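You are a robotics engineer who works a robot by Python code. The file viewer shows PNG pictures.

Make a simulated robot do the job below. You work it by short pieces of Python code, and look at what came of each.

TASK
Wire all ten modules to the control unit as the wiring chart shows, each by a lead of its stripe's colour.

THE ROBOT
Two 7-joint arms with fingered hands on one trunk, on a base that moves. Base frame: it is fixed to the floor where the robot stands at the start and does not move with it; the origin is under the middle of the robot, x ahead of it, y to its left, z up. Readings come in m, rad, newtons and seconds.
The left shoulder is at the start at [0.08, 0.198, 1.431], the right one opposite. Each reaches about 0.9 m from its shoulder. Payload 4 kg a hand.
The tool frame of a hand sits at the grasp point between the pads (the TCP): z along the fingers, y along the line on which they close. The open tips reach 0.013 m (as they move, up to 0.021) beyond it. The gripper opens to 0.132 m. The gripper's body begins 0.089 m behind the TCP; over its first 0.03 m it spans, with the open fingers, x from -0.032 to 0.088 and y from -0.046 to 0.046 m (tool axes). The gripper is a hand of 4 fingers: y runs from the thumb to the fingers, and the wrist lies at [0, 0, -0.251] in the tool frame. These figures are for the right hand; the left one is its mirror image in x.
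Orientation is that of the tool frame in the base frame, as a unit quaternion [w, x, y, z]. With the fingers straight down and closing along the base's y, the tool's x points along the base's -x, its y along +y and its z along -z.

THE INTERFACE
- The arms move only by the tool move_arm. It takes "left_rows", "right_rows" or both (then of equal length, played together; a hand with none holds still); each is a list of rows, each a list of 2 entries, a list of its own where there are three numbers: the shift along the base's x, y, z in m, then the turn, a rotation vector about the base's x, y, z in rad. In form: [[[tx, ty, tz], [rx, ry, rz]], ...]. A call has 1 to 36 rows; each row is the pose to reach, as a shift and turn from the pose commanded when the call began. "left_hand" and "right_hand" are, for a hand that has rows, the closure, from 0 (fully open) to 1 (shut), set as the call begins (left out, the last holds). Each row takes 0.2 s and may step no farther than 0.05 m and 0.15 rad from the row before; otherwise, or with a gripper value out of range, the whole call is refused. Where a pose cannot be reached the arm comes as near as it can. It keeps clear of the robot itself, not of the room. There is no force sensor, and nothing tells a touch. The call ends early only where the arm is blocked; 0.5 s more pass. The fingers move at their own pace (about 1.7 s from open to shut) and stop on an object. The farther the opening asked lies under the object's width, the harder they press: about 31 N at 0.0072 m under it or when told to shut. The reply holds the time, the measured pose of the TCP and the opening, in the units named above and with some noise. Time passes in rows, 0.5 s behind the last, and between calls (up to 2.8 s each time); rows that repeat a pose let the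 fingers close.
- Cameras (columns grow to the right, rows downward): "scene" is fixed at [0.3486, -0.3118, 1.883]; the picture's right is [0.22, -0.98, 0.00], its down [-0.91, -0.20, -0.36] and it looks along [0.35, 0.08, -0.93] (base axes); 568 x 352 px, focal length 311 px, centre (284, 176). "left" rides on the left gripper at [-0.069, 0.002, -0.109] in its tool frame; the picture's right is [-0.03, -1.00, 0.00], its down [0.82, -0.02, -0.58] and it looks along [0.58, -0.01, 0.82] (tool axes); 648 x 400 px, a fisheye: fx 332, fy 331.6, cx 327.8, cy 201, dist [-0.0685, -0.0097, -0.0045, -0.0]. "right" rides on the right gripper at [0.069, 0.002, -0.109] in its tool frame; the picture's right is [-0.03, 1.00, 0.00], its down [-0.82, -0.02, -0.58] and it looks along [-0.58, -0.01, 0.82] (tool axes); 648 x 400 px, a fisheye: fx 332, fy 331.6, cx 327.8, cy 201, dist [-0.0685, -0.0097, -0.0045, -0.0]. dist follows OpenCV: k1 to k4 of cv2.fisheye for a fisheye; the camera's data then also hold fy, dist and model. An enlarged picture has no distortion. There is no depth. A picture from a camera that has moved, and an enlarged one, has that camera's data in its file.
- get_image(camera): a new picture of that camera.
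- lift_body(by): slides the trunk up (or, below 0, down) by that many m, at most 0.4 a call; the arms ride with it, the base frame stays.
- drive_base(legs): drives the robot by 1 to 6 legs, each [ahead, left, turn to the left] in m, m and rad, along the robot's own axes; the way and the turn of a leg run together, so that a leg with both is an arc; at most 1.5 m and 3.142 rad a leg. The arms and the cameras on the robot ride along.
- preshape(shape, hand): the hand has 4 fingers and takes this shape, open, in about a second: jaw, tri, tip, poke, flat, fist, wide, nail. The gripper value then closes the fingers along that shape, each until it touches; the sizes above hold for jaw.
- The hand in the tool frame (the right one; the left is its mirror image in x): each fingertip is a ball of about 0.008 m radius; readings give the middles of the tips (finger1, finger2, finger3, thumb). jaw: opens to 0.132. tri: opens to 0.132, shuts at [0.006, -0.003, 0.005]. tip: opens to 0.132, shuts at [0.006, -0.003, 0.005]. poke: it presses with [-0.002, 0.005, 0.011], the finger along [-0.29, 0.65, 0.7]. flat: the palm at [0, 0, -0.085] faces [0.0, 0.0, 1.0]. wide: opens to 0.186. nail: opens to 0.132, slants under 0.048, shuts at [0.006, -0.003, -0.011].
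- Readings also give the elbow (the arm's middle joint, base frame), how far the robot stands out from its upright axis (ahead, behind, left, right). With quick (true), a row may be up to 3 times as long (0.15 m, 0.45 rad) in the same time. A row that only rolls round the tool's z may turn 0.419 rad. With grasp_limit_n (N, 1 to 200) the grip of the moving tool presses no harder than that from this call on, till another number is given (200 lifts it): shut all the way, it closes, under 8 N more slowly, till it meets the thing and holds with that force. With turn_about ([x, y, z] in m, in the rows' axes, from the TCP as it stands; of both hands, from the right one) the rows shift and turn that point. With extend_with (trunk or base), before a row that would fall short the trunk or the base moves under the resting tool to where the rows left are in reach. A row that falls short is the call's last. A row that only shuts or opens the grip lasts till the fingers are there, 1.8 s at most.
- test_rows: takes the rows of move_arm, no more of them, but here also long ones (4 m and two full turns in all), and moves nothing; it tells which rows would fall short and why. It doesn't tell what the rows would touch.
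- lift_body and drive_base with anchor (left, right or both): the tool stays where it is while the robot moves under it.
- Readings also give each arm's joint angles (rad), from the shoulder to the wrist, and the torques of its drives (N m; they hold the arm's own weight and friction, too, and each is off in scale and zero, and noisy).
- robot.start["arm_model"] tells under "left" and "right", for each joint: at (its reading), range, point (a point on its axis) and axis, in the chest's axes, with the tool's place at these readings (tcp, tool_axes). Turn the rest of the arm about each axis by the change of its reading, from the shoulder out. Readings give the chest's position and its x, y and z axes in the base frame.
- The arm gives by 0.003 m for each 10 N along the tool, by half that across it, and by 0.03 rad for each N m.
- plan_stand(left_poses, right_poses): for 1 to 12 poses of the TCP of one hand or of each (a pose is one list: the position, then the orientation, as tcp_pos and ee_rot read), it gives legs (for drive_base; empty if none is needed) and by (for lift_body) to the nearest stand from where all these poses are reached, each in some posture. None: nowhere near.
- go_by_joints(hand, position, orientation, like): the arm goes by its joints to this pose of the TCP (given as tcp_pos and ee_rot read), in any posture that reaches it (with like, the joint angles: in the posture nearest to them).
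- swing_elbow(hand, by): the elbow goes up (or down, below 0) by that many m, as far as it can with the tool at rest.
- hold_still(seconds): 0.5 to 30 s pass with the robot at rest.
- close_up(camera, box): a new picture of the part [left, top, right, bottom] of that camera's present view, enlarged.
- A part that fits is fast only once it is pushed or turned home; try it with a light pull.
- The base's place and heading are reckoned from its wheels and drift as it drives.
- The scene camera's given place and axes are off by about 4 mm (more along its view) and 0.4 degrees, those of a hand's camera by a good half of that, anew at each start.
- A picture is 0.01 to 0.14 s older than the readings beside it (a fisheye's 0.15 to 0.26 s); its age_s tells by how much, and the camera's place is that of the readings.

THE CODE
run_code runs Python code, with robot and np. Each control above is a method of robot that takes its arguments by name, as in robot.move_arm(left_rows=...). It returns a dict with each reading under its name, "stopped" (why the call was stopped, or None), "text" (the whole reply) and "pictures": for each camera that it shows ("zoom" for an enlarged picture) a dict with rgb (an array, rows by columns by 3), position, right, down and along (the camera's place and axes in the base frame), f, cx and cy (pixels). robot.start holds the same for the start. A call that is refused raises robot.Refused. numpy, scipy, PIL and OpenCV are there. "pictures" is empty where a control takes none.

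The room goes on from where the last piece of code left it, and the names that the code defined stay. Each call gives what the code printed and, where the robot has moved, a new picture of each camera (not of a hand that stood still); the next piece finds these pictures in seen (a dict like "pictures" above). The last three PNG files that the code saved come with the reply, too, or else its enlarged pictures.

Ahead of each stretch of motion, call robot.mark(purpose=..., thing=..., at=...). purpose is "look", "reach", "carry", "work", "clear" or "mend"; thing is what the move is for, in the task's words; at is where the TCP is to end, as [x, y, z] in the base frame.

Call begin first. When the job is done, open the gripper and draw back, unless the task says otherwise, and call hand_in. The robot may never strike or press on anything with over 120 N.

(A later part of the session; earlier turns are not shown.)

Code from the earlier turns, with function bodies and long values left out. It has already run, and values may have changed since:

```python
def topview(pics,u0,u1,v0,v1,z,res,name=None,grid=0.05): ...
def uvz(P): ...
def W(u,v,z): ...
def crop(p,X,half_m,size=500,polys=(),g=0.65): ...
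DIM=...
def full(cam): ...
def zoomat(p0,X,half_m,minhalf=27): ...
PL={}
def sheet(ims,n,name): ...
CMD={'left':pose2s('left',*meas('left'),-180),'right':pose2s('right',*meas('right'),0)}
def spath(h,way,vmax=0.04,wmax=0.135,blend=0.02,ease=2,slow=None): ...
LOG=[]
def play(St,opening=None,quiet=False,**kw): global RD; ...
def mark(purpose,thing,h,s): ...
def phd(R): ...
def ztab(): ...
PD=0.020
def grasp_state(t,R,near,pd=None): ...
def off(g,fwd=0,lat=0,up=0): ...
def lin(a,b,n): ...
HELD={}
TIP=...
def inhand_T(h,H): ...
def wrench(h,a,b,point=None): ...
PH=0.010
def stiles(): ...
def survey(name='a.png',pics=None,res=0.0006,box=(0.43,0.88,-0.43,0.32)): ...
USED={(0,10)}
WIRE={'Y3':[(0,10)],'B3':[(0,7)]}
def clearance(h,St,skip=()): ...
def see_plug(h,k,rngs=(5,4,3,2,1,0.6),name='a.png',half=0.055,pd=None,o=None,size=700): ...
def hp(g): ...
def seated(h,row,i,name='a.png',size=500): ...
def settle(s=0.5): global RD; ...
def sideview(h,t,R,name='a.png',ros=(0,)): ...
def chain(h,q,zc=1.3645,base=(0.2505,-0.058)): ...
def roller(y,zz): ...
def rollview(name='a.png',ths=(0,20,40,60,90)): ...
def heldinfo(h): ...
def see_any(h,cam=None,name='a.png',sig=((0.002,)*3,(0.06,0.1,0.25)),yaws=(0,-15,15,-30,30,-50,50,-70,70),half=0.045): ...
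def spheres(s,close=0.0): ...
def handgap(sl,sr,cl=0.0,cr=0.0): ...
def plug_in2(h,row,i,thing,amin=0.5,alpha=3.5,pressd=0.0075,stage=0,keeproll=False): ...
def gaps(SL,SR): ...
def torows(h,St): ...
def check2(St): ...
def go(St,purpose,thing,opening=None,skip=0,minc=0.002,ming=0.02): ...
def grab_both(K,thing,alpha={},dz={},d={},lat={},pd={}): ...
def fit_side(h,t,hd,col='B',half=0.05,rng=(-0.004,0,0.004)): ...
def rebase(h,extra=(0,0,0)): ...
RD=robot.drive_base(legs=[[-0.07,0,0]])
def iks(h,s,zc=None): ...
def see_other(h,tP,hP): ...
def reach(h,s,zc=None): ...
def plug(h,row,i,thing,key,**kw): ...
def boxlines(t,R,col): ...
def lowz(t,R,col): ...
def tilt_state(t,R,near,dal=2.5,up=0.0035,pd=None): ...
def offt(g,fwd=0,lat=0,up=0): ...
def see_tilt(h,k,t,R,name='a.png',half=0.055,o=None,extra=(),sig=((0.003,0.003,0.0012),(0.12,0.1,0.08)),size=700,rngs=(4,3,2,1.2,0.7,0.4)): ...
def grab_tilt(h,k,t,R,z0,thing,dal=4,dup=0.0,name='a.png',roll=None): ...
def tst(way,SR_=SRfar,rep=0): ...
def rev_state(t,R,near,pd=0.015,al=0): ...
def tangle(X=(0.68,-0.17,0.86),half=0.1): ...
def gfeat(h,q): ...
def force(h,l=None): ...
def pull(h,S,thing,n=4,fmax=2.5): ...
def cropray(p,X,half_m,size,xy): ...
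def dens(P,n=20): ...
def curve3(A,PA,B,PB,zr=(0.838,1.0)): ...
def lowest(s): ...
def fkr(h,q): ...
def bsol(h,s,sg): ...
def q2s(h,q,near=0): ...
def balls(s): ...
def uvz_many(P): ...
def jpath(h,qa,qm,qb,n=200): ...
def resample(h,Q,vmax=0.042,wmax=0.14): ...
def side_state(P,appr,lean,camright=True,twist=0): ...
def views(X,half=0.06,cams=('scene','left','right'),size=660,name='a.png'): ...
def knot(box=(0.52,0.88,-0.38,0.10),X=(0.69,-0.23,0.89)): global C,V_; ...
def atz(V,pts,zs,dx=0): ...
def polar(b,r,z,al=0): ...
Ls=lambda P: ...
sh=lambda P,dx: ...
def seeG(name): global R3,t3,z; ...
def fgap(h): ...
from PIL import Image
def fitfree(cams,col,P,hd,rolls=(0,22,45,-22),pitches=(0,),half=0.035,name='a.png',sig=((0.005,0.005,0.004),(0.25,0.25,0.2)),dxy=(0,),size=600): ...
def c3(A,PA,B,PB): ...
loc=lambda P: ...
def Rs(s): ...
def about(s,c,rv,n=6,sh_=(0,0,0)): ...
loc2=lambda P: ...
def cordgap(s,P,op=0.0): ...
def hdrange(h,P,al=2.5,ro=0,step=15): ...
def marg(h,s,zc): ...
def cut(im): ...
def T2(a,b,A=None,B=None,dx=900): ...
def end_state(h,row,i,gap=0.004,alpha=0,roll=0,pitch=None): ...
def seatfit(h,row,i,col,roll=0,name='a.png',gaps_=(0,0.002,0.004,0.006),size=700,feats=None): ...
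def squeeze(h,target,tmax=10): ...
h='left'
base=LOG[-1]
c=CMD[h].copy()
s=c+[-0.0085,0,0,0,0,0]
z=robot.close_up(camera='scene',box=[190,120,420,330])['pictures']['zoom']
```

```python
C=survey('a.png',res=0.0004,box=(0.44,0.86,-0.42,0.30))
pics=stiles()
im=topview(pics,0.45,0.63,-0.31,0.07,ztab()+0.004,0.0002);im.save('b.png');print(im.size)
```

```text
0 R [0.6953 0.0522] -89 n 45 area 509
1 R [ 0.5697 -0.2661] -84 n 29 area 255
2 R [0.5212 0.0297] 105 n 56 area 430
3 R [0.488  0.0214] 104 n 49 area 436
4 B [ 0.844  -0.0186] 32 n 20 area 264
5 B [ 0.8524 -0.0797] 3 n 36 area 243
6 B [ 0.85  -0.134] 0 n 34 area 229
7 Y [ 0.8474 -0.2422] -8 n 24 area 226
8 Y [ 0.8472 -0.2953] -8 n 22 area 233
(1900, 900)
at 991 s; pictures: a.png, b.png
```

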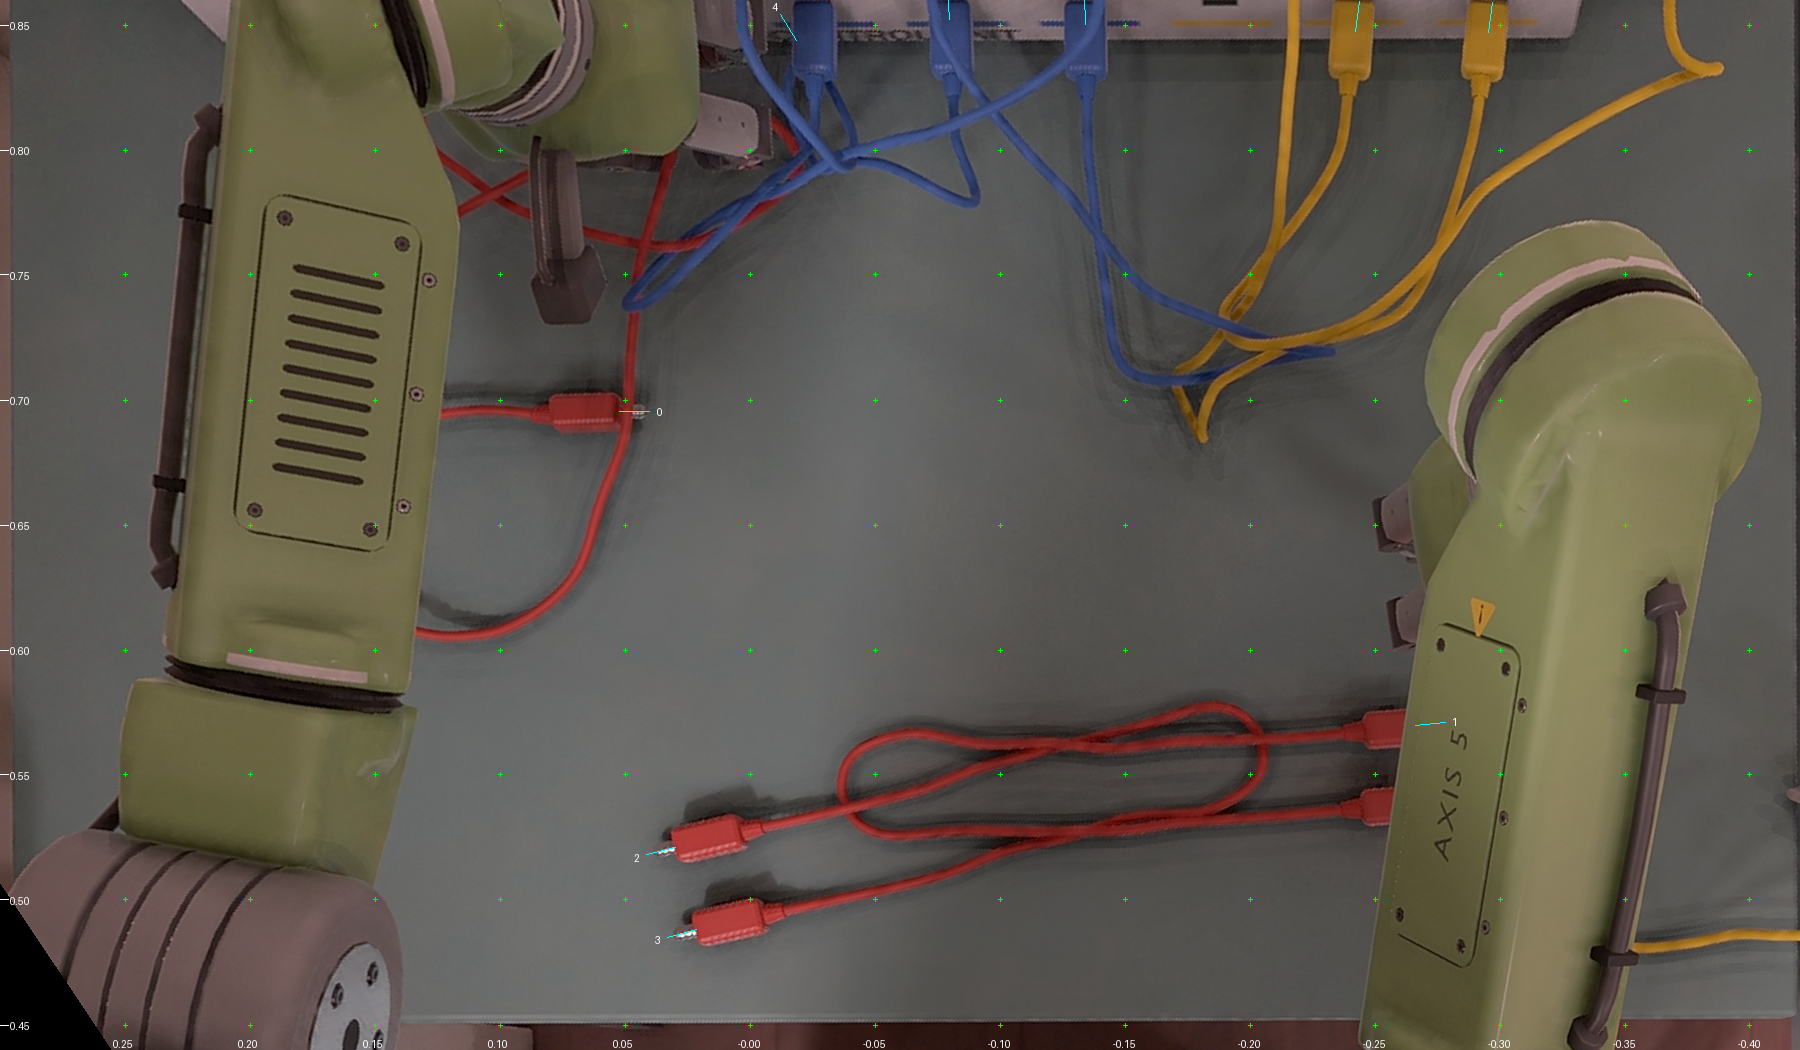

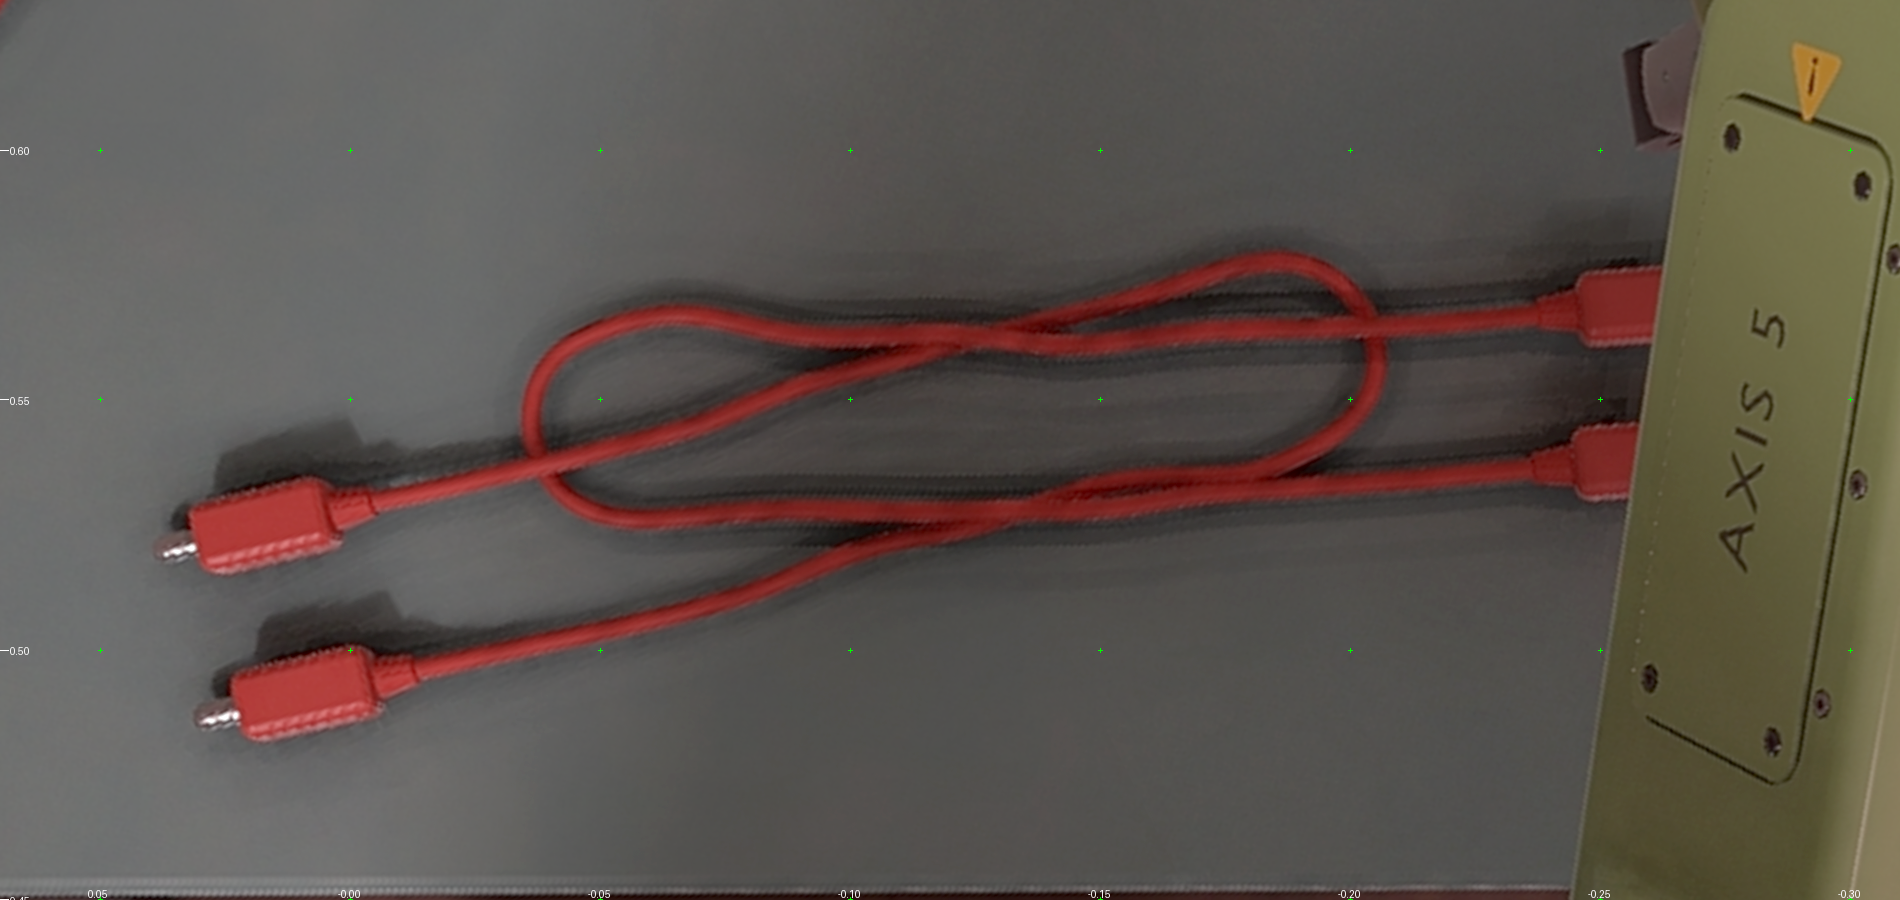

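```python
ims=[]
p=full('scene')
for X in [(0.537,-0.04,0.845),(0.562,-0.125,0.845),(0.565,-0.2,0.845),(0.53,-0.125,0.845),(0.533,-0.17,0.845)]:
    z=zoomat(p,W(*X),0.035);im=crop(z,W(*X),0.035,600,[]);im=np.clip(im.astype(float)*1.5,0,255).astype(np.uint8);ims.append(im)
sheet(ims,3,'a.png')
o=views((0.55,-0.17,0.845),0.08,cams=('right',),size=900,name='b.png')
```

```text
at 991 s; pictures: a.png, b.png
```

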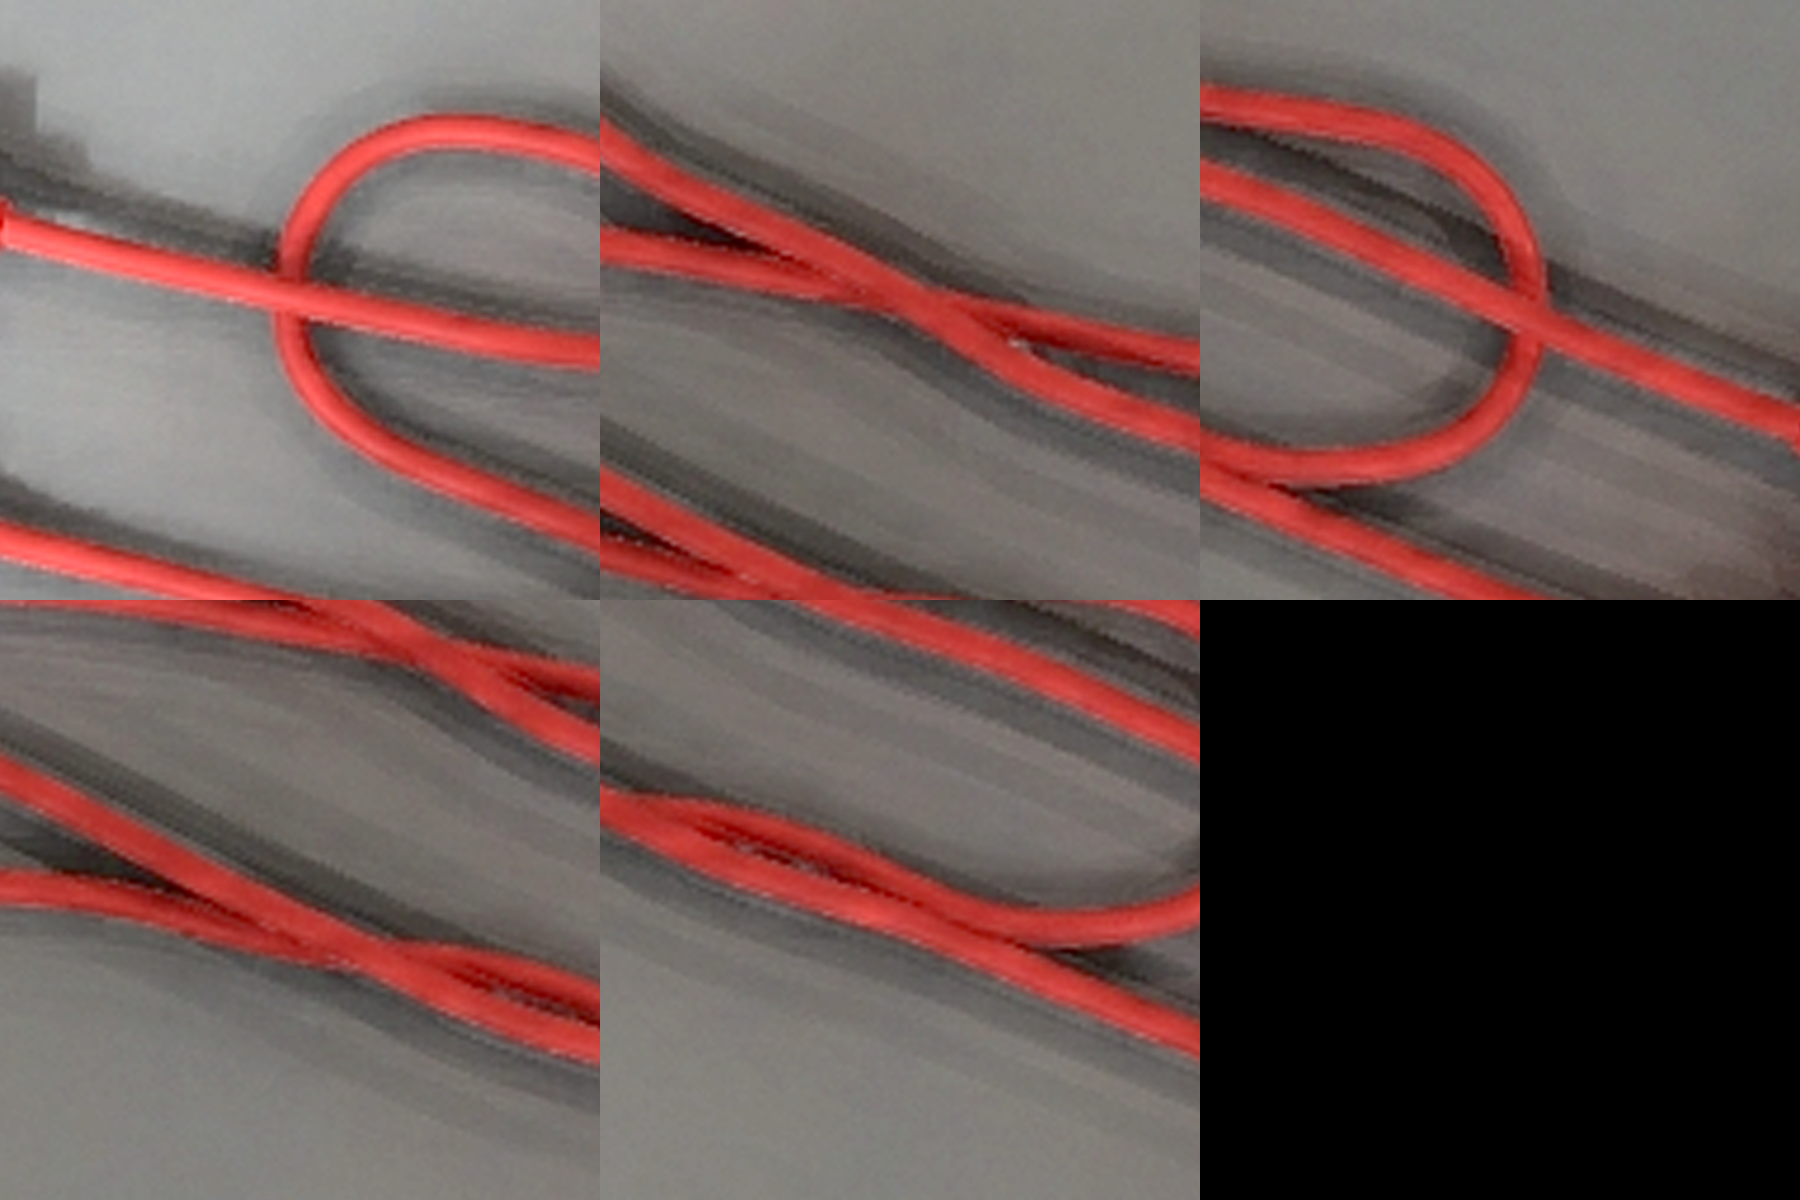

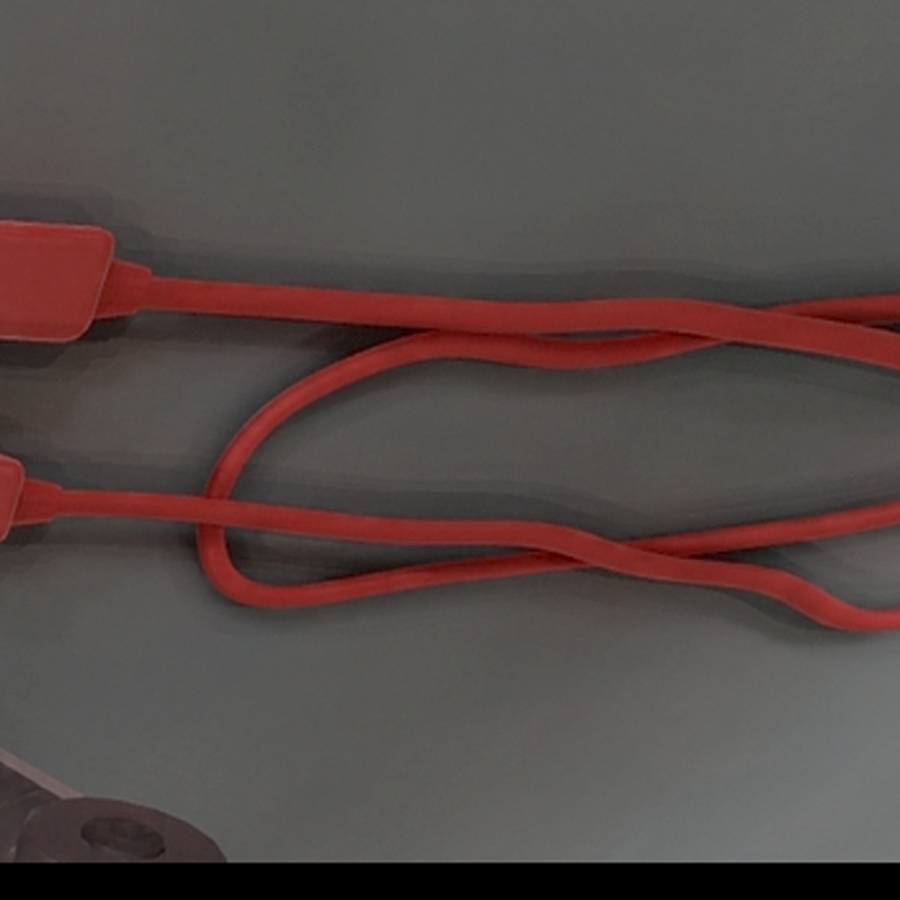

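```python
print([k for k in LOG[-1].keys()])
last=None
for j,r in enumerate(LOG):
    if 'left_tcp_pos' not in r: continue
    P=uvz(np.array(r['left_tcp_pos']))
    if P[1]<-0.12 or r.get('stopped'):
        if last is not None and np.linalg.norm(P-last)<0.03 and not r.get('stopped'): continue
        last=P
        print(j,r['time'],P.round(3),np.round(r['left_joint angles'],2) if 'left_joint angles' in r else '',uvz(np.array(r['left_elbow'])).round(3),(r.get('stopped') or '')[:40])
```

```text
['stopped', 'text', 'time', 'left_tcp_pos', 'left_ee_rot', 'left_width', 'left_shape', 'left_fingertips', 'left_joint angles', 'left_joint torques', 'left_elbow', 'right_tcp_pos', 'right_ee_rot', 'right_width', 'right_shape', 'right_fingertips', 'right_joint angles', 'right_joint torques', 'right_elbow', 'trunk travel left (down, up)', 'robot x, y, heading', 'stands out', 'chest position', 'chest axes']
36 105.2 [ 0.787 -0.189  0.895] [-0.64  0.75 -0.04  0.79  2.56  1.79  1.67] [ 0.536 -0.009  1.204] 
45 141.8 [ 0.787 -0.242  0.894] [-0.71  0.9  -0.07  0.77  2.5   1.93  1.64] [ 0.548 -0.043  1.172] 
133 307.0 [ 0.787 -0.155  0.997] [-0.6   0.56  0.24  1.24  2.    2.64  1.06] [0.532 0.013 1.142] 
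142 325.5 [0.573 0.172 0.895] [ 0.14 -0.87  1.01  1.69  2.32  2.28  0.89] [0.265 0.132 1.104] stopped in row 17 (right hand): the arm 
204 455.7 [ 0.63  -0.181  0.933] [-0.61  0.08  0.61  1.24  2.58  2.22  1.46] [0.386 0.057 1.105] 
206 457.4 [ 0.634 -0.194  0.888] [-0.65  0.16  0.49  1.15  2.61  2.06  1.56] [0.391 0.046 1.102] 
208 467.5 [ 0.656 -0.123  0.976] [-0.38 -0.01  0.69  1.36  2.7   2.33  1.25] [0.385 0.093 1.102] 
221 514.0 [ 0.573 -0.123  0.895] [-0.66 -0.01  0.96  0.74  2.25  2.48  0.91] [0.387 0.044 1.14 ] 
269 679.8 [ 0.714 -0.062  0.869] [-0.37  0.13  0.85  0.62  2.62  1.94 -0.5 ] [0.434 0.077 1.149] stopped in row 4 (right hand): the arm w
301 729.1 [ 0.699 -0.133  0.87 ] [-0.56  0.3   0.66  0.63  2.52  1.94 -0.06] [0.439 0.032 1.153] 
309 769.4 [ 0.704 -0.169  0.864] [-0.61  0.45  0.53  0.55  2.56  1.86  0.03] [0.455 0.011 1.167] 
311 788.4 [ 0.702 -0.129  0.858] [-0.55  0.32  0.6   0.65  2.53  1.91  0.15] [0.439 0.032 1.15 ]
at 991 s; pictures: none, as the robot has not moved
```

```python
for nm,s in [('R3a',(0.569,-0.253,0.848,-87,2.5,0)),('R3b',(0.538,-0.252,0.848,-87,2.5,0)),('R2a',(0.526,0.010,0.848,105,2.5,0))]:
    Q=iks('left',np.array(s));print(nm)
    for m,q in sorted(Q,key=lambda x:-x[0])[:6]: print('  ',round(m,2),np.round(q,2))
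    print(check2({'left':[np.array(s,float)]}))
print(uvz(np.array(RD['chest position'])),RD['stands out'],RD['trunk travel left (down, up)'])
rows=[]
for j,r in enumerate(LOG):
    e=uvz(np.array(r['left_elbow']));q=r['left_joint angles']
    if q[0]<-0.45: rows.append((j,r['time'],e.round(3),np.round(q,2),np.round(r['left_joint torques'][:4],1)))
for r in rows[::2]: print(*r)
```

```text
R3a
   0.87 [-0.88  0.2   0.5   0.97  0.69 -2.   -1.55]
   0.84 [-0.88  0.16  0.6   0.88  0.67 -1.96 -1.57]
   0.83 [-0.88  0.24  0.39  1.05  0.7  -2.03 -1.53]
   0.74 [-0.88  0.12  0.71  0.77  0.64 -1.91 -1.59]
   0.74 [-0.88  0.29  0.29  1.13  0.72 -2.06 -1.51]
   0.63 [-0.88  0.33  0.18  1.21  0.73 -2.08 -1.5 ]
left hand would fall short: row 1 (row 1: the arm would meet the other arm; short by 0.013 m and 0.052 rad; the last pose is in reach with the trunk moved by 0.05 m; with extend_with the robot looks for a place from which the rows are in reach)
left fingertips at the last pose, as now bent (base frame): [[0.496, -0.335, 0.846], [0.489, -0.37, 0.848], [0.512, -0.374, 0.848], [0.517, -0.338, 0.846]]
R3b
   0.86 [-0.93  0.04  0.71  0.9   0.67 -1.97 -1.51]
   0.85 [-0.93  0.08  0.6   0.99  0.69 -2.01 -1.49]
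   0.81 [-0.93  0.13  0.5   1.08  0.71 -2.05 -1.47]
   0.78 [-0.93  0.17  0.39  1.16  0.73 -2.08 -1.45]
   0.76 [-0.93  0.01  0.81  0.79  0.65 -1.93 -1.54]
   0.74 [-0.93  0.22  0.29  1.24  0.75 -2.11 -1.43]
left hand would fall short: row 1 (row 1: the arm would meet the other arm; short by 0.016 m and 0.07 rad; the last pose is in reach with the trunk moved by 0.05 m; with extend_with the robot looks for a place from which the rows are in reach)
left fingertips at the last pose, as now bent (base frame): [[0.466, -0.327, 0.846], [0.459, -0.362, 0.848], [0.482, -0.366, 0.848], [0.487, -0.331, 0.846]]
R2a
   0.63 [-0.54 -0.5   0.81  1.43  0.76 -2.23  1.59]
   0.6 [-0.54 -0.55  0.92  1.35  0.73 -2.18  1.56]
   0.59 [-0.54 -0.44  0.71  1.51  0.79 -2.27  1.62]
   0.55 [-0.54 -0.6   1.02  1.26  0.7  -2.13  1.53]
   0.55 [-0.54 -0.38  0.6   1.58  0.82 -2.32  1.64]
   0.51 [-0.54 -0.33  0.5   1.65  0.85 -2.36  1.67]
every row is in reach
left fingertips at the last pose, as now bent (base frame): [[0.528, -0.141, 0.846], [0.528, -0.105, 0.848], [0.504, -0.107, 0.848], [0.506, -0.142, 0.846]]
[ 0.1901 -0.0542  1.3806] [0.649, 0.275, 0.277, 0.312] [-0.79, 0.05]
0 10.1 [0.455 0.072 1.149] [-0.52  0.04  0.64  1.3   2.07  2.61 -2.12] [ 0.3 11.9 12.1  4.5]
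2 13.9 [0.455 0.072 1.149] [-0.52  0.04  0.64  1.3   2.07  2.61 -2.12] [-0.2 11.4 12.4  4.6]
4 17.9 [0.455 0.072 1.149] [-0.52  0.03  0.64  1.3   2.07  2.61 -2.12] [-0.5 10.8 12.6  4.9]
6 22.5 [0.455 0.072 1.149] [-0.52  0.04  0.64  1.3   2.07  2.61 -2.12] [ 0.1 11.8 12.   4.3]
8 24.5 [0.455 0.072 1.149] [-0.52  0.04  0.64  1.3   2.07  2.61 -2.12] [ 0.3 11.6 12.1  4.7]
10 26.4 [0.455 0.072 1.149] [-0.52  0.04  0.64  1.3   2.07  2.61 -2.12] [ 0.1 12.  11.8  4.3]
36 105.2 [ 0.536 -0.009  1.204] [-0.64  0.75 -0.04  0.79  2.56  1.79  1.67] [-0.  18.6 12.2  4.7]
38 116.8 [ 0.548 -0.012  1.22 ] [-0.62  0.84 -0.09  0.68  2.62  1.66  1.72] [ 4.  23.6 15.7  7.1]
41 127.4 [0.338 0.141 1.159] [-0.46 -0.64  1.04  1.49  2.21  2.43 -1.91] [ 0.   3.9 10.7  4.4]
46 142.9 [ 0.56  -0.045  1.187] [-0.7   0.97 -0.1   0.68  2.53  1.88  1.67] [ 0.1 20.2 13.1  4.7]
48 145.9 [ 0.553 -0.044  1.183] [-0.7   0.96 -0.09  0.7   2.52  1.84  1.7 ] [-0.6 19.9 13.3  4.6]
72 208.6 [0.498 0.057 1.109] [-0.47  0.24  0.54  1.02  2.38  2.15  1.29] [-0.7 13.5 13.   4.9]
74 211.7 [0.514 0.054 1.123] [-0.45  0.32  0.5   0.95  2.41  2.11  1.3 ] [ 1.4 17.7 13.9  5.1]
76 213.7 [0.507 0.056 1.118] [-0.46  0.28  0.52  0.98  2.4   2.13  1.3 ] [ 0.2 15.1 12.5  4.6]
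78 215.9 [0.46  0.072 1.086] [-0.52  0.1   0.52  1.22  2.39  1.9   1.5 ] [-0.3 11.6 12.6  5.4]
80 218.1 [0.457 0.067 1.084] [-0.52  0.11  0.5   1.22  2.4   1.86  1.54] [ 0.3 12.6 12.4  5. ]
82 222.6 [0.381 0.114 1.068] [-0.5  -0.28  0.69  1.41  2.34  2.22  0.96] [ 0.1  6.4 10.5  4.6]
84 225.5 [0.375 0.124 1.064] [-0.5  -0.32  0.7   1.44  2.33  2.23  0.96] [-0.3  6.3  9.9  4.1]
86 227.4 [0.367 0.123 1.071] [-0.54 -0.37  0.77  1.46  2.29  2.31  0.83] [ 0.4  6.8 10.8  4.7]
88 228.7 [0.368 0.122 1.069] [-0.56 -0.37  0.76  1.46  2.3   2.28  0.81] [-0.2  3.8  8.1  3.2]
90 230.8 [0.366 0.122 1.068] [-0.51 -0.37  0.76  1.46  2.32  2.27  0.76] [-0.   6.4 10.4  4.5]
92 233.6 [0.381 0.111 1.075] [-0.57 -0.34  0.81  1.35  2.23  2.4   0.59] [ 0.2  6.2 11.3  4.8]
94 234.7 [0.381 0.112 1.08 ] [-0.57 -0.35  0.84  1.35  2.21  2.43  0.57] [ 0.2  6.8 11.2  4.6]
96 237.4 [0.359 0.123 1.076] [-0.56 -0.43  0.85  1.42  2.29  2.33  0.34] [ 0.2  5.8 10.8  4.6]
111 268.3 [0.486 0.059 1.106] [-0.5   0.2   0.54  1.06  2.36  2.1   1.33] [ 0.2 13.5 12.7  4.7]
113 270.3 [0.494 0.054 1.109] [-0.49  0.23  0.52  1.03  2.37  2.08  1.34] [ 0.2 14.7 13.   5.2]
115 272.6 [0.51  0.053 1.119] [-0.48  0.3   0.48  0.97  2.39  2.06  1.34] [ 2.8 19.6 16.5  7.2]
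117 274.2 [0.502 0.056 1.114] [-0.48  0.27  0.5   1.    2.38  2.07  1.33] [-0.7 12.9 12.2  4.5]
134 307.6 [0.532 0.013 1.142] [-0.6   0.56  0.24  1.24  2.    2.64  1.06] [ 0.  16.5 13.   4.5]
136 311.5 [0.536 0.008 1.141] [-0.59  0.59  0.22  1.23  2.03  2.6   1.08] [ 0.3 17.6 13.2  4.6]
138 314.1 [0.543 0.006 1.151] [-0.58  0.63  0.2   1.19  2.06  2.57  1.1 ] [-0.5 18.6 13.8  5.3]
152 340.7 [0.175 0.195 1.062] [-0.52 -0.58  0.32  1.63  1.12  0.84  1.65] [-0.3  0.   7.2  5.2]
154 344.3 [0.175 0.195 1.062] [-0.52 -0.59  0.32  1.64  1.12  0.84  1.65] [0.3 0.9 7.2 4.8]
156 346.8 [0.175 0.195 1.062] [-0.52 -0.59  0.32  1.64  1.12  0.84  1.65] [-0.1  0.1  7.4  5.2]
184 404.1 [0.35  0.091 1.111] [-0.52 -0.27  1.03  1.04  2.32  2.27  0.26] [ 0.4  9.1 12.3  4.5]
186 406.2 [0.342 0.096 1.098] [-0.52 -0.24  0.91  1.05  2.4   2.14  0.36] [ 0.1  8.2 12.   4.5]
192 430.5 [0.345 0.091 1.1  ] [-0.53 -0.2   0.86  1.08  2.44  2.11  0.39] [ 0.2  9.1 12.1  5. ]
194 435.9 [0.346 0.091 1.099] [-0.53 -0.21  0.86  1.08  2.44  2.11  0.39] [-0.1  8.6 12.   4.4]
196 441.6 [0.346 0.091 1.099] [-0.53 -0.21  0.86  1.08  2.44  2.1   0.39] [-0.4  8.7 12.4  4.6]
198 443.7 [0.346 0.091 1.099] [-0.53 -0.2   0.86  1.08  2.44  2.1   0.39] [ 0.1  8.8 12.6  5. ]
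200 448.2 [0.349 0.092 1.098] [-0.53 -0.2   0.86  1.08  2.44  2.1   0.39] [-0.   9.2 12.4  4.6]
202 450.0 [0.347 0.093 1.095] [-0.53 -0.21  0.86  1.09  2.44  2.11  0.39] [-0.2  8.6 11.9  4.7]
205 456.2 [0.386 0.057 1.105] [-0.61  0.08  0.61  1.24  2.58  2.22  1.46] [ 0.2 12.2 12.5  4.8]
207 459.3 [0.388 0.046 1.1  ] [-0.65  0.16  0.49  1.15  2.61  2.06  1.56] [ 0.1 12.6 12.   4.7]
222 514.6 [0.384 0.045 1.142] [-0.66 -0.01  0.96  0.74  2.25  2.48  0.91] [ 0.2 11.1 13.2  4.4]
224 522.2 [0.388 0.047 1.127] [-0.66  0.03  0.83  0.76  2.33  2.36  0.98] [-0.1 12.  12.9  4.5]
250 625.9 [0.324 0.111 1.123] [-0.5  -0.42  1.11  1.07  2.36  2.21  0.34] [ 0.1  7.2 12.4  4.8]
252 629.5 [0.335 0.1   1.115] [-0.52 -0.3   0.99  0.98  2.37  2.14  0.47] [-0.   8.3 12.4  4.5]
302 729.7 [0.439 0.032 1.153] [-0.56  0.3   0.66  0.63  2.52  1.94 -0.06] [-0.  15.2 13.6  4.6]
304 731.8 [0.446 0.018 1.159] [-0.59  0.37  0.6   0.59  2.54  1.9  -0.01] [-0.4 15.8 13.3  5. ]
306 746.4 [0.446 0.018 1.16 ] [-0.59  0.37  0.6   0.59  2.54  1.9  -0.01] [-0.  15.6 13.3  4.8]
308 763.8 [0.449 0.011 1.163] [-0.6   0.41  0.56  0.57  2.55  1.88  0.01] [-0.6 15.7 13.4  4.8]
310 773.4 [0.455 0.011 1.167] [-0.61  0.45  0.53  0.55  2.56  1.86  0.03] [-0.4 16.4 13.3  4.4]
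312 792.8 [0.441 0.037 1.144] [-0.53  0.3   0.61  0.67  2.53  1.91  0.17] [ 0.1 14.6 13.5  4.9]
314 800.4 [0.418 0.065 1.133] [-0.45  0.11  0.78  0.78  2.46  2.05 -0.02] [-0.  13.1 12.7  4.5]
353 917.8 [0.338 0.083 1.178] [-0.7  -0.43  1.5   1.3   1.52  2.22 -0.41] [-0.2  7.6 12.6  3.8]
355 925.8 [0.364 0.06  1.192] [-0.69 -0.25  1.48  1.3   1.41  2.32 -0.61] [ 0.2  9.4 12.3  3.3]
357 931.8 [0.325 0.099 1.172] [-0.61 -0.53  1.54  1.69  1.31  2.48 -0.89] [ 0.1  5.1 10.9  2.7]
361 949.0 [0.279 0.132 1.059] [-0.54 -0.27  0.46  1.79  1.96  2.7   2.81] [-0.   5.6  9.3  4.6]
at 991 s; pictures: scene
```

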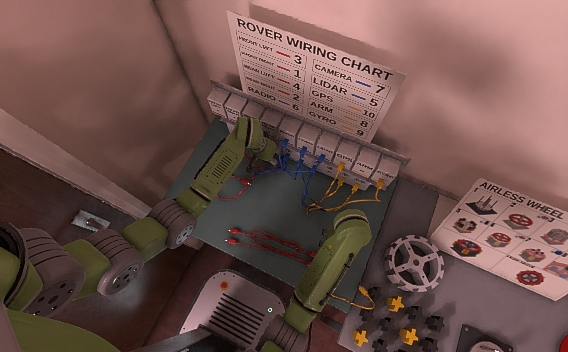

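```python
for s in [(0.569,-0.253,0.848,-87,2.5,0),(0.826,0.07,0.886,0,3.5,0),(0.826,0.07,0.886,0,3.5,10),(0.826,0.07,0.886,0,10,15)]:
    Q=iks('right',np.array(s));print(s)
    for m,q in sorted(Q,key=lambda x:-x[0])[:3]: print('  ',round(m,2),np.round(q,2))
print(np.round(RD['right_joint angles'],2))
for k,j in enumerate(robot.start['arm_model']['right']['joints'] if 'joints' in robot.start['arm_model']['right'] else []): print(k,j['range'])
SL=spath('left',[CMD['left']+[0,0,0.06,0,0,0],(0.70,0.22,0.95,60,2.5,0)])
SR=spath('right',[(0.57,-0.253,0.89,-87,2.5,0),(0.569,-0.253,0.848,-87,2.5,0),(0.6,-0.2,0.9,-70,2.5,0),(0.74,0.06,0.93,0,3,0),(0.826,0.07,0.886,0,3.5,0)])
print(check2({'left':SL,'right':SR})[:600])
SR=spath('right',[(0.60,-0.47,1.0,9,2.5,0)])
SL=spath('left',[CMD['left']+[0,0,0.06,0,0,0],(0.65,-0.05,0.97,-45,2.5,0),(0.569,-0.253,0.89,-87,2.5,0),(0.569,-0.253,0.848,-87,2.5,0)])
print(check2({'left':SL,'right':SR})[:600])
```

```text
(0.569, -0.253, 0.848, -87, 2.5, 0)
   0.64 [-0.09 -0.47  0.71  1.54  0.75 -2.22  0.83]
   0.63 [-0.09 -0.52  0.81  1.46  0.72 -2.18  0.8 ]
   0.6 [-0.09 -0.41  0.6   1.61  0.77 -2.27  0.85]
(0.826, 0.07, 0.886, 0, 3.5, 0)
(0.826, 0.07, 0.886, 0, 3.5, 10)
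   0.32 [-0.48  1.09 -0.14  0.41  0.55 -1.46 -0.71]
   0.21 [-0.48  1.14 -0.24  0.47  0.56 -1.46 -0.71]
   0.19 [-0.48  1.26 -0.24  0.22  0.51 -1.3  -0.78]
(0.826, 0.07, 0.886, 0, 10, 15)
   0.63 [-0.47  0.69  0.18  0.67  0.6  -1.51 -0.71]
   0.53 [-0.47  0.66  0.29  0.57  0.59 -1.48 -0.73]
   0.53 [-0.47  0.73  0.07  0.75  0.61 -1.53 -0.7 ]
[ 0.14 -0.29  0.71  1.5   2.2   2.44  0.33]
right hand would fall short: row 27, 28 (row 27: the arm is stretched; short by 0.01 m and 0.0 rad; the last pose is in reach with the trunk moved by -0.3 m; with extend_with the robot looks for a place from which the rows are in reach)
left fingertips at the last pose, as now bent (base frame): [[0.715, 0.027, 0.948], [0.74, 0.053, 0.95], [0.723, 0.069, 0.95], [0.699, 0.042, 0.948]]
right fingertips at the last pose, as now bent (base frame): [[0.79, -0.086, 0.886], [0.825, -0.094, 0.887], [0.816, -0.133, 0.887], [0.781, -0.124, 0.886]]
every row is in reach
left fingertips at the last pose, as now bent (base frame): [[0.496, -0.335, 0.846], [0.489, -0.37, 0.848], [0.512, -0.374, 0.848], [0.517, -0.338, 0.846]]
right fingertips at the last pose, as now bent (base frame): [[0.448, -0.569, 1.001], [0.484, -0.571, 1.001], [0.481, -0.611, 1.001], [0.445, -0.608, 1.0]]
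at 991 s; pictures: scene
```

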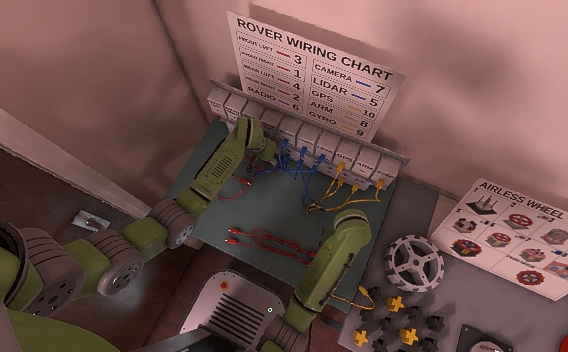

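```python
for j,r in enumerate(LOG):
    for h_ in('left','right'):
        tq=r[h_+'_joint torques']
        if abs(tq[0])>4.5 or (r.get('stopped') and h_ in r['stopped']):
            print(j,h_,r['time'],uvz(np.array(r[h_+'_tcp_pos'])).round(3),np.round(r[h_+'_joint angles'],2),uvz(np.array(r[h_+'_elbow'])).round(3),np.round(tq[:4],1),(r.get('stopped') or '')[:120])
print(robot.start['arm_model']['left'])
```

```text
142 right 325.5 [ 0.659 -0.405  0.966] [ 0.46 -0.59  1.43  1.07  2.24  2.45 -0.87] [ 0.383 -0.281  1.147] [ 1.   6.9 12.2  7.3] stopped in row 17 (right hand): the arm was blocked; the commanded pose is now the measured one
269 right 679.8 [ 0.507 -0.441  0.91 ] [ 0.65 -0.71  1.2   1.35  2.29  2.31 -1.46] [ 0.266 -0.252  1.116] [ 1.4  3.7 11.   7.4] stopped in row 4 (right hand): the arm was blocked (arm near the robot's body); the commanded pose is now the measured o
{'at': [-0.52046, 0.07295, 0.56287, 1.34757, 2.05966, 2.62166, -2.13192], 'range': [[-1.8675, 1.8675], [-1.15192, 2.16421], [-0.45379, 1.65806], [0.03491, 2.56563], [-2.86234, 2.86234], [-2.86234, 2.86234], [-3.00197, 3.00197]], 'point': [[0.078, 0.1987, 0.1001], [0.0781, 0.1987, 0.0001], [0.0889, 0.1924, -0.1674], [0.2008, 0.1283, -0.2809], [0.2909, 0.0767, -0.2746], [0.4557, -0.0178, -0.191], [0.4558, -0.0179, -0.261]], 'axis': [[-0.0013, 0.0008, 1.0], [-0.4973, -0.8676, 0.0], [-0.4973, -0.8676, 0.0], [-0.4973, -0.8676, 0.0], [-0.7942, 0.4552, -0.4026], [-0.462, 0.7336, 0.4984], [-0.0019, 0.0012, 1.0]], 'slides': [False, False, False, False, False, False, False], 'tcp': [0.4561, -0.0181, -0.4424], 'tool_axes': [[-1.0, -0.0002, -0.0019], [-0.0002, 1.0, -0.0012], [0.0019, -0.0012, -1.0]]}
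at 991 s; pictures: none, as the robot has not moved
```

```python
h='left';c=CMD[h].copy();c1=c+[0.005,0,0,0,0,0]
print(PL.keys())
PL['R3a']=(C[1]['t'],C[1]['R']) if 'R3a' not in PL else PL['R3a']
print(uvz(PL['R3a'][0]),phd(PL['R3a'][1]))
g=grasp_state(*PL['R3a'],-87);pre=off(g,0,0,0.04);print(pre)
old=CMD[h].copy();CMD[h]=c1
S=np.r_[[c1,c1,c1],spath(h,[c1+[-0.002,0.001,0.014,0,0,0],(0.808,0.035,0.918,0,13,-8),(0.797,0.075,0.93,0,10,-4),(0.74,0.09,0.955,-5,5,0),(0.64,0.03,0.965,-35,2.5,0),(0.578,-0.19,0.915,-82,2.5,0),pre],blend=0.012)]
CMD[h]=old
SR=spath('right',[CMD['right']+[0,-0.01,0.05,0,0,0],(0.68,-0.50,1.0,-20,2.5,0)])
print(len(S),len(SR),clearance(h,S[5:]),gaps(S,SR),check2({h:S,'right':SR})[:200])
print(np.round(S[:14],3))
```

```text
dict_keys(['R1a', 'R1b', 'Y1a', 'Y1b', 'B1a', 'B1b', 'B2a', 'B2b', 'Y2a', 'Y2b', 'R2a', 'R2b', 'R3a', 'R3b', 'R4a', 'R4b', 'B3a', 'B3b', 'Y3a', 'Y3b'])
[ 0.5699 -0.2719  0.8466] -86.31683535272703
[  0.5686  -0.252    0.8901 -86.3168   2.5      0.    ]
20 8 (0.0383, (0, 2), 0, 0) 0.1687 every row is in reach
left fingertips at the last pose, as now bent (base frame): [[0.495, -0.334, 0.889], [0.488, -0.369, 0.89], [0.512, -0.373, 0.89], [0.517, -0.337, 0.888]]
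right fingertips at the
[[  0.822   0.02    0.886   0.3    13.     -7.   ]
 [  0.822   0.02    0.886   0.3    13.     -7.   ]
 [  0.822   0.02    0.886   0.3    13.     -7.   ]
 [  0.818   0.023   0.902   0.245  13.     -7.183]
 [  0.805   0.045   0.921   0.     12.269  -7.024]
 [  0.789   0.077   0.933  -0.669   9.349  -3.488]
 [  0.755   0.086   0.949  -3.704   6.296  -1.037]
 [  0.724   0.08    0.957  -9.912   4.591   0.   ]
 [  0.698   0.065   0.959 -17.512   3.957   0.   ]
 [  0.673   0.05    0.962 -25.111   3.324   0.   ]
 [  0.648   0.035   0.964 -32.711   2.691   0.   ]
 [  0.633   0.005   0.959 -40.332   2.5     0.   ]
 [  0.623  -0.031   0.951 -47.958   2.5     0.   ]
 [  0.613  -0.066   0.943 -55.584   2.5     0.   ]]
at 991 s; pictures: scene
```

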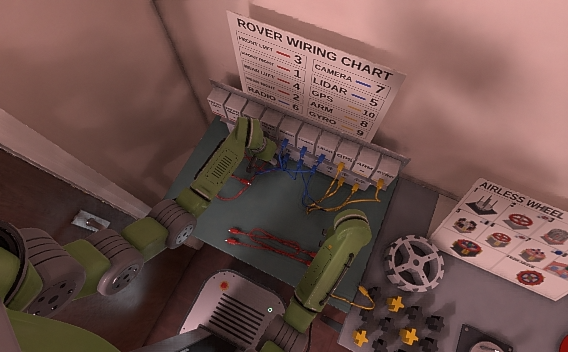

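```python
mark('clear','red lead, plug in port 4',h,S[5])
ok=play({h:S[:6],'right':SR[:6]},{h:0.0215},quiet=True)
if ok:
    mark('reach','red lead for FRONT LEFT, first plug',h,S[-1])
    play({h:S[6:],'right':SR[6:]});settle();print(np.round(RD['left_joint torques'],1),uvz(np.array(RD['left_elbow'])).round(3))
    o=see_plug(h,'R3a');o=see_plug(h,'R3b',name='b.png')
```

```text
left t=997.3 [ 0.5705 -0.254   0.8903] [-86.1   2.3   0. ] err mm [ 1.9 -2.   0.3] deg [ 0.2 -0.2  0. ] w=22.0 q [-0.88  0.18  0.53  1.09  2.39  2.2   0.18]
right t=997.3 [ 0.6787 -0.5034  1.0003] [-20.3   0.4  -0.5] err mm [-1.3 -3.4  0.3] deg [-0.3 -2.1 -0.5] w=21.9 q [0.54 0.04 1.01 0.96 2.02 2.66 0.26]
[-0.2 13.3 12.4  4.7 -0.2  0.   0.1] [0.369 0.014 1.116]
R3a left [ 0.5668 -0.273 ] hd -85.4 moved [-3.1 -1.1] n 89 res 0.10 | free dz 3.1 ypr [0.  4.1 0.2] 90
R3b left [ 0.5669 -0.273 ] hd -85.4 moved [27.9 -0.7] n 79 res 0.10 | free dz 3.3 ypr [0.1 4.1 0.4] 90
at 998 s; pictures: scene, right, left, a.png, b.png
```

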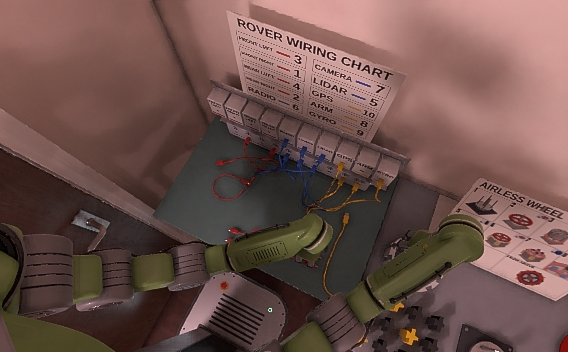

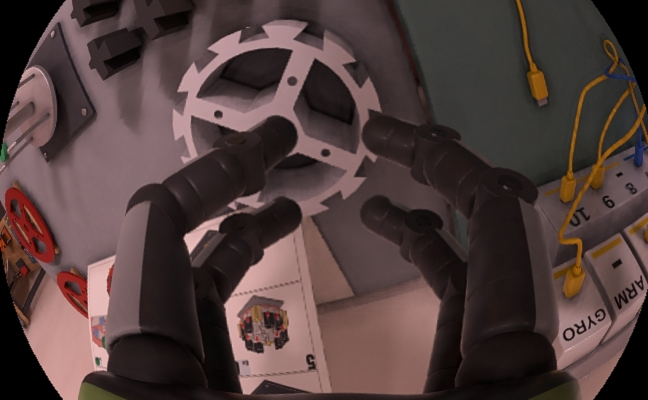

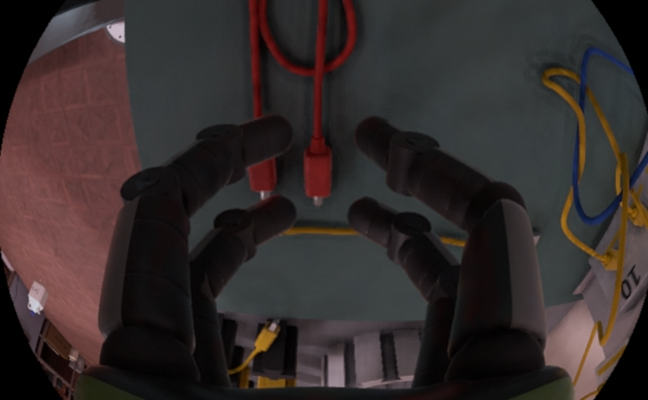

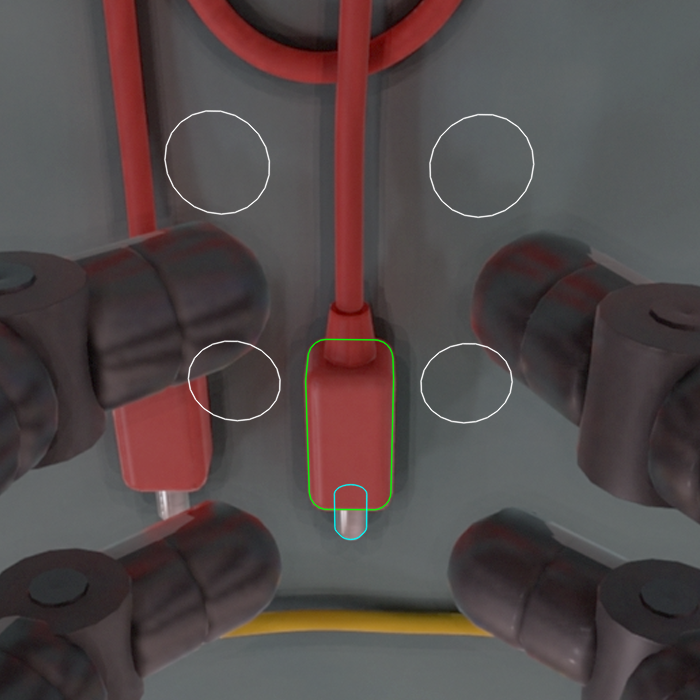

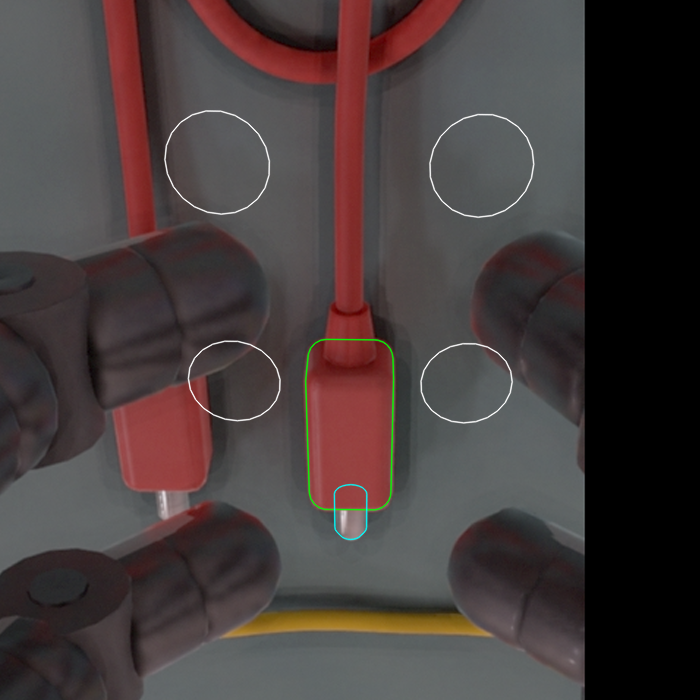

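```python
PL['R3a']=(W(0.5668,-0.273,ztab()+0.0065),PL['R3a'][1])
print(PH,PD,ztab())
ok=grab_both({h:'R3a'},'red lead for FRONT LEFT, first plug',d={h:-0.0308},dz={h:0.0})
print(fgap(h),inhand_T(h,HELD[h]))
```

```text
0.01 0.02 0.8400643684263336
landing force {'left': array([-0.1,  0.6, -2.1])}
left [  5.9  12.4 -13.1  -7.4] [-0.1  0.2  0.3]
first [19.73 -0.4  -4.24 -0.73 -2.47 -0.07] 62
held [19.68 -0.43 -4.35 -0.81 -3.44  0.19] n 51 res 1.01
(np.float64(25.5), np.float64(13.3)) [19.68 -0.43 -4.35 -0.81 -3.44  0.19]
at 1002 s; pictures: scene, left, a.png
```

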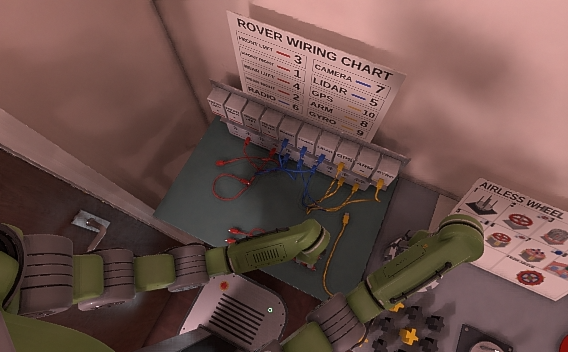

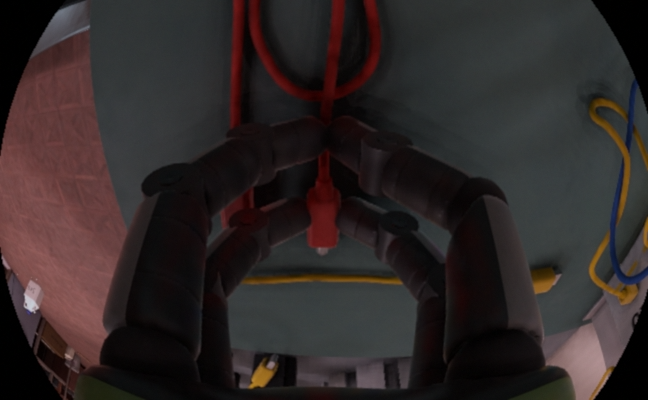

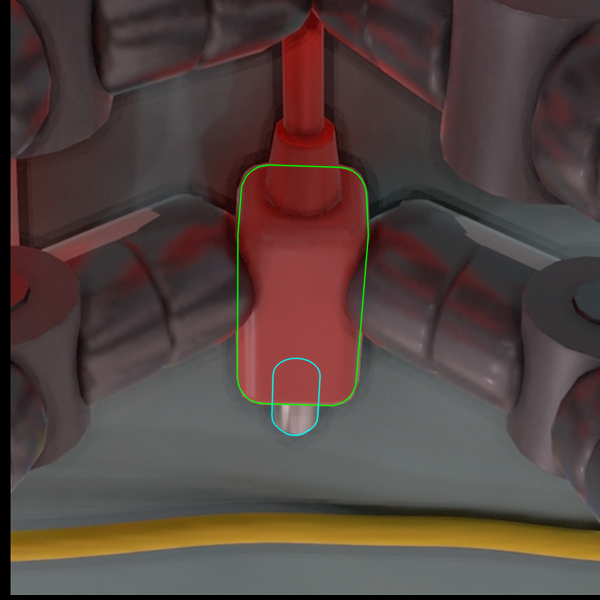

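```python
print(DIM,TIP)
C=survey('a.png',res=0.0003,box=(0.56,0.88,-0.12,0.30))
o=views((0.78,0.07,0.88),0.09,cams=('scene',),size=1000,name='b.png')
```

```text
{'R': {'L': 0.027571236237034273, 'W': 0.01376969576148532, 'H': 0.013082420917794378, 'r': 0.003039328042439967}, 'B': {'L': 0.027967387203080975, 'W': 0.015864479225266778, 'H': 0.012980559834193047, 'r': 0.003124325208295958}, 'Y': {'L': 0.0281149719292029, 'W': 0.01594598367257225, 'H': 0.013230501697592708, 'r': 0.003283311384946064}} {'Y': {'L': 0.009, 'w': 0.0124, 'h': 0.0048, 'cz': 0.0012, 'cy': 0.0005, 'cl': 0.0025}, 'B': {'L': 0.013, 'w': 0.012, 'h': 0.008, 'cz': 0.0023, 'cy': 0.0001, 'cl': 0.0018}, 'R': {'L': 0.0095, 'w': 0.0056, 'h': 0.0056, 'cz': 0.0012, 'cy': 0.0012, 'cl': 0.002}}
0 R [0.857  0.1359] 3 n 55 area 228
1 R [0.8473 0.0286] -4 n 20 area 230
2 R [0.7128 0.1932] 121 n 45 area 508
3 R [0.6955 0.0534] -89 n 46 area 443
4 R [0.5213 0.0297] 104 n 57 area 433
5 R [0.4877 0.0218] 106 n 43 area 288
6 B [ 0.8444 -0.0202] 28 n 15 area 259
7 B [ 0.8565 -0.0798] 2 n 45 area 258
8 B [ 0.8499 -0.1341] 0 n 36 area 230
9 Y [ 0.8473 -0.2422] -8 n 22 area 230
10 Y [ 0.8473 -0.2954] -8 n 25 area 226
11 Y [ 0.7356 -0.3031] 9 n 52 area 534
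at 1002 s; pictures: a.png, b.png
```

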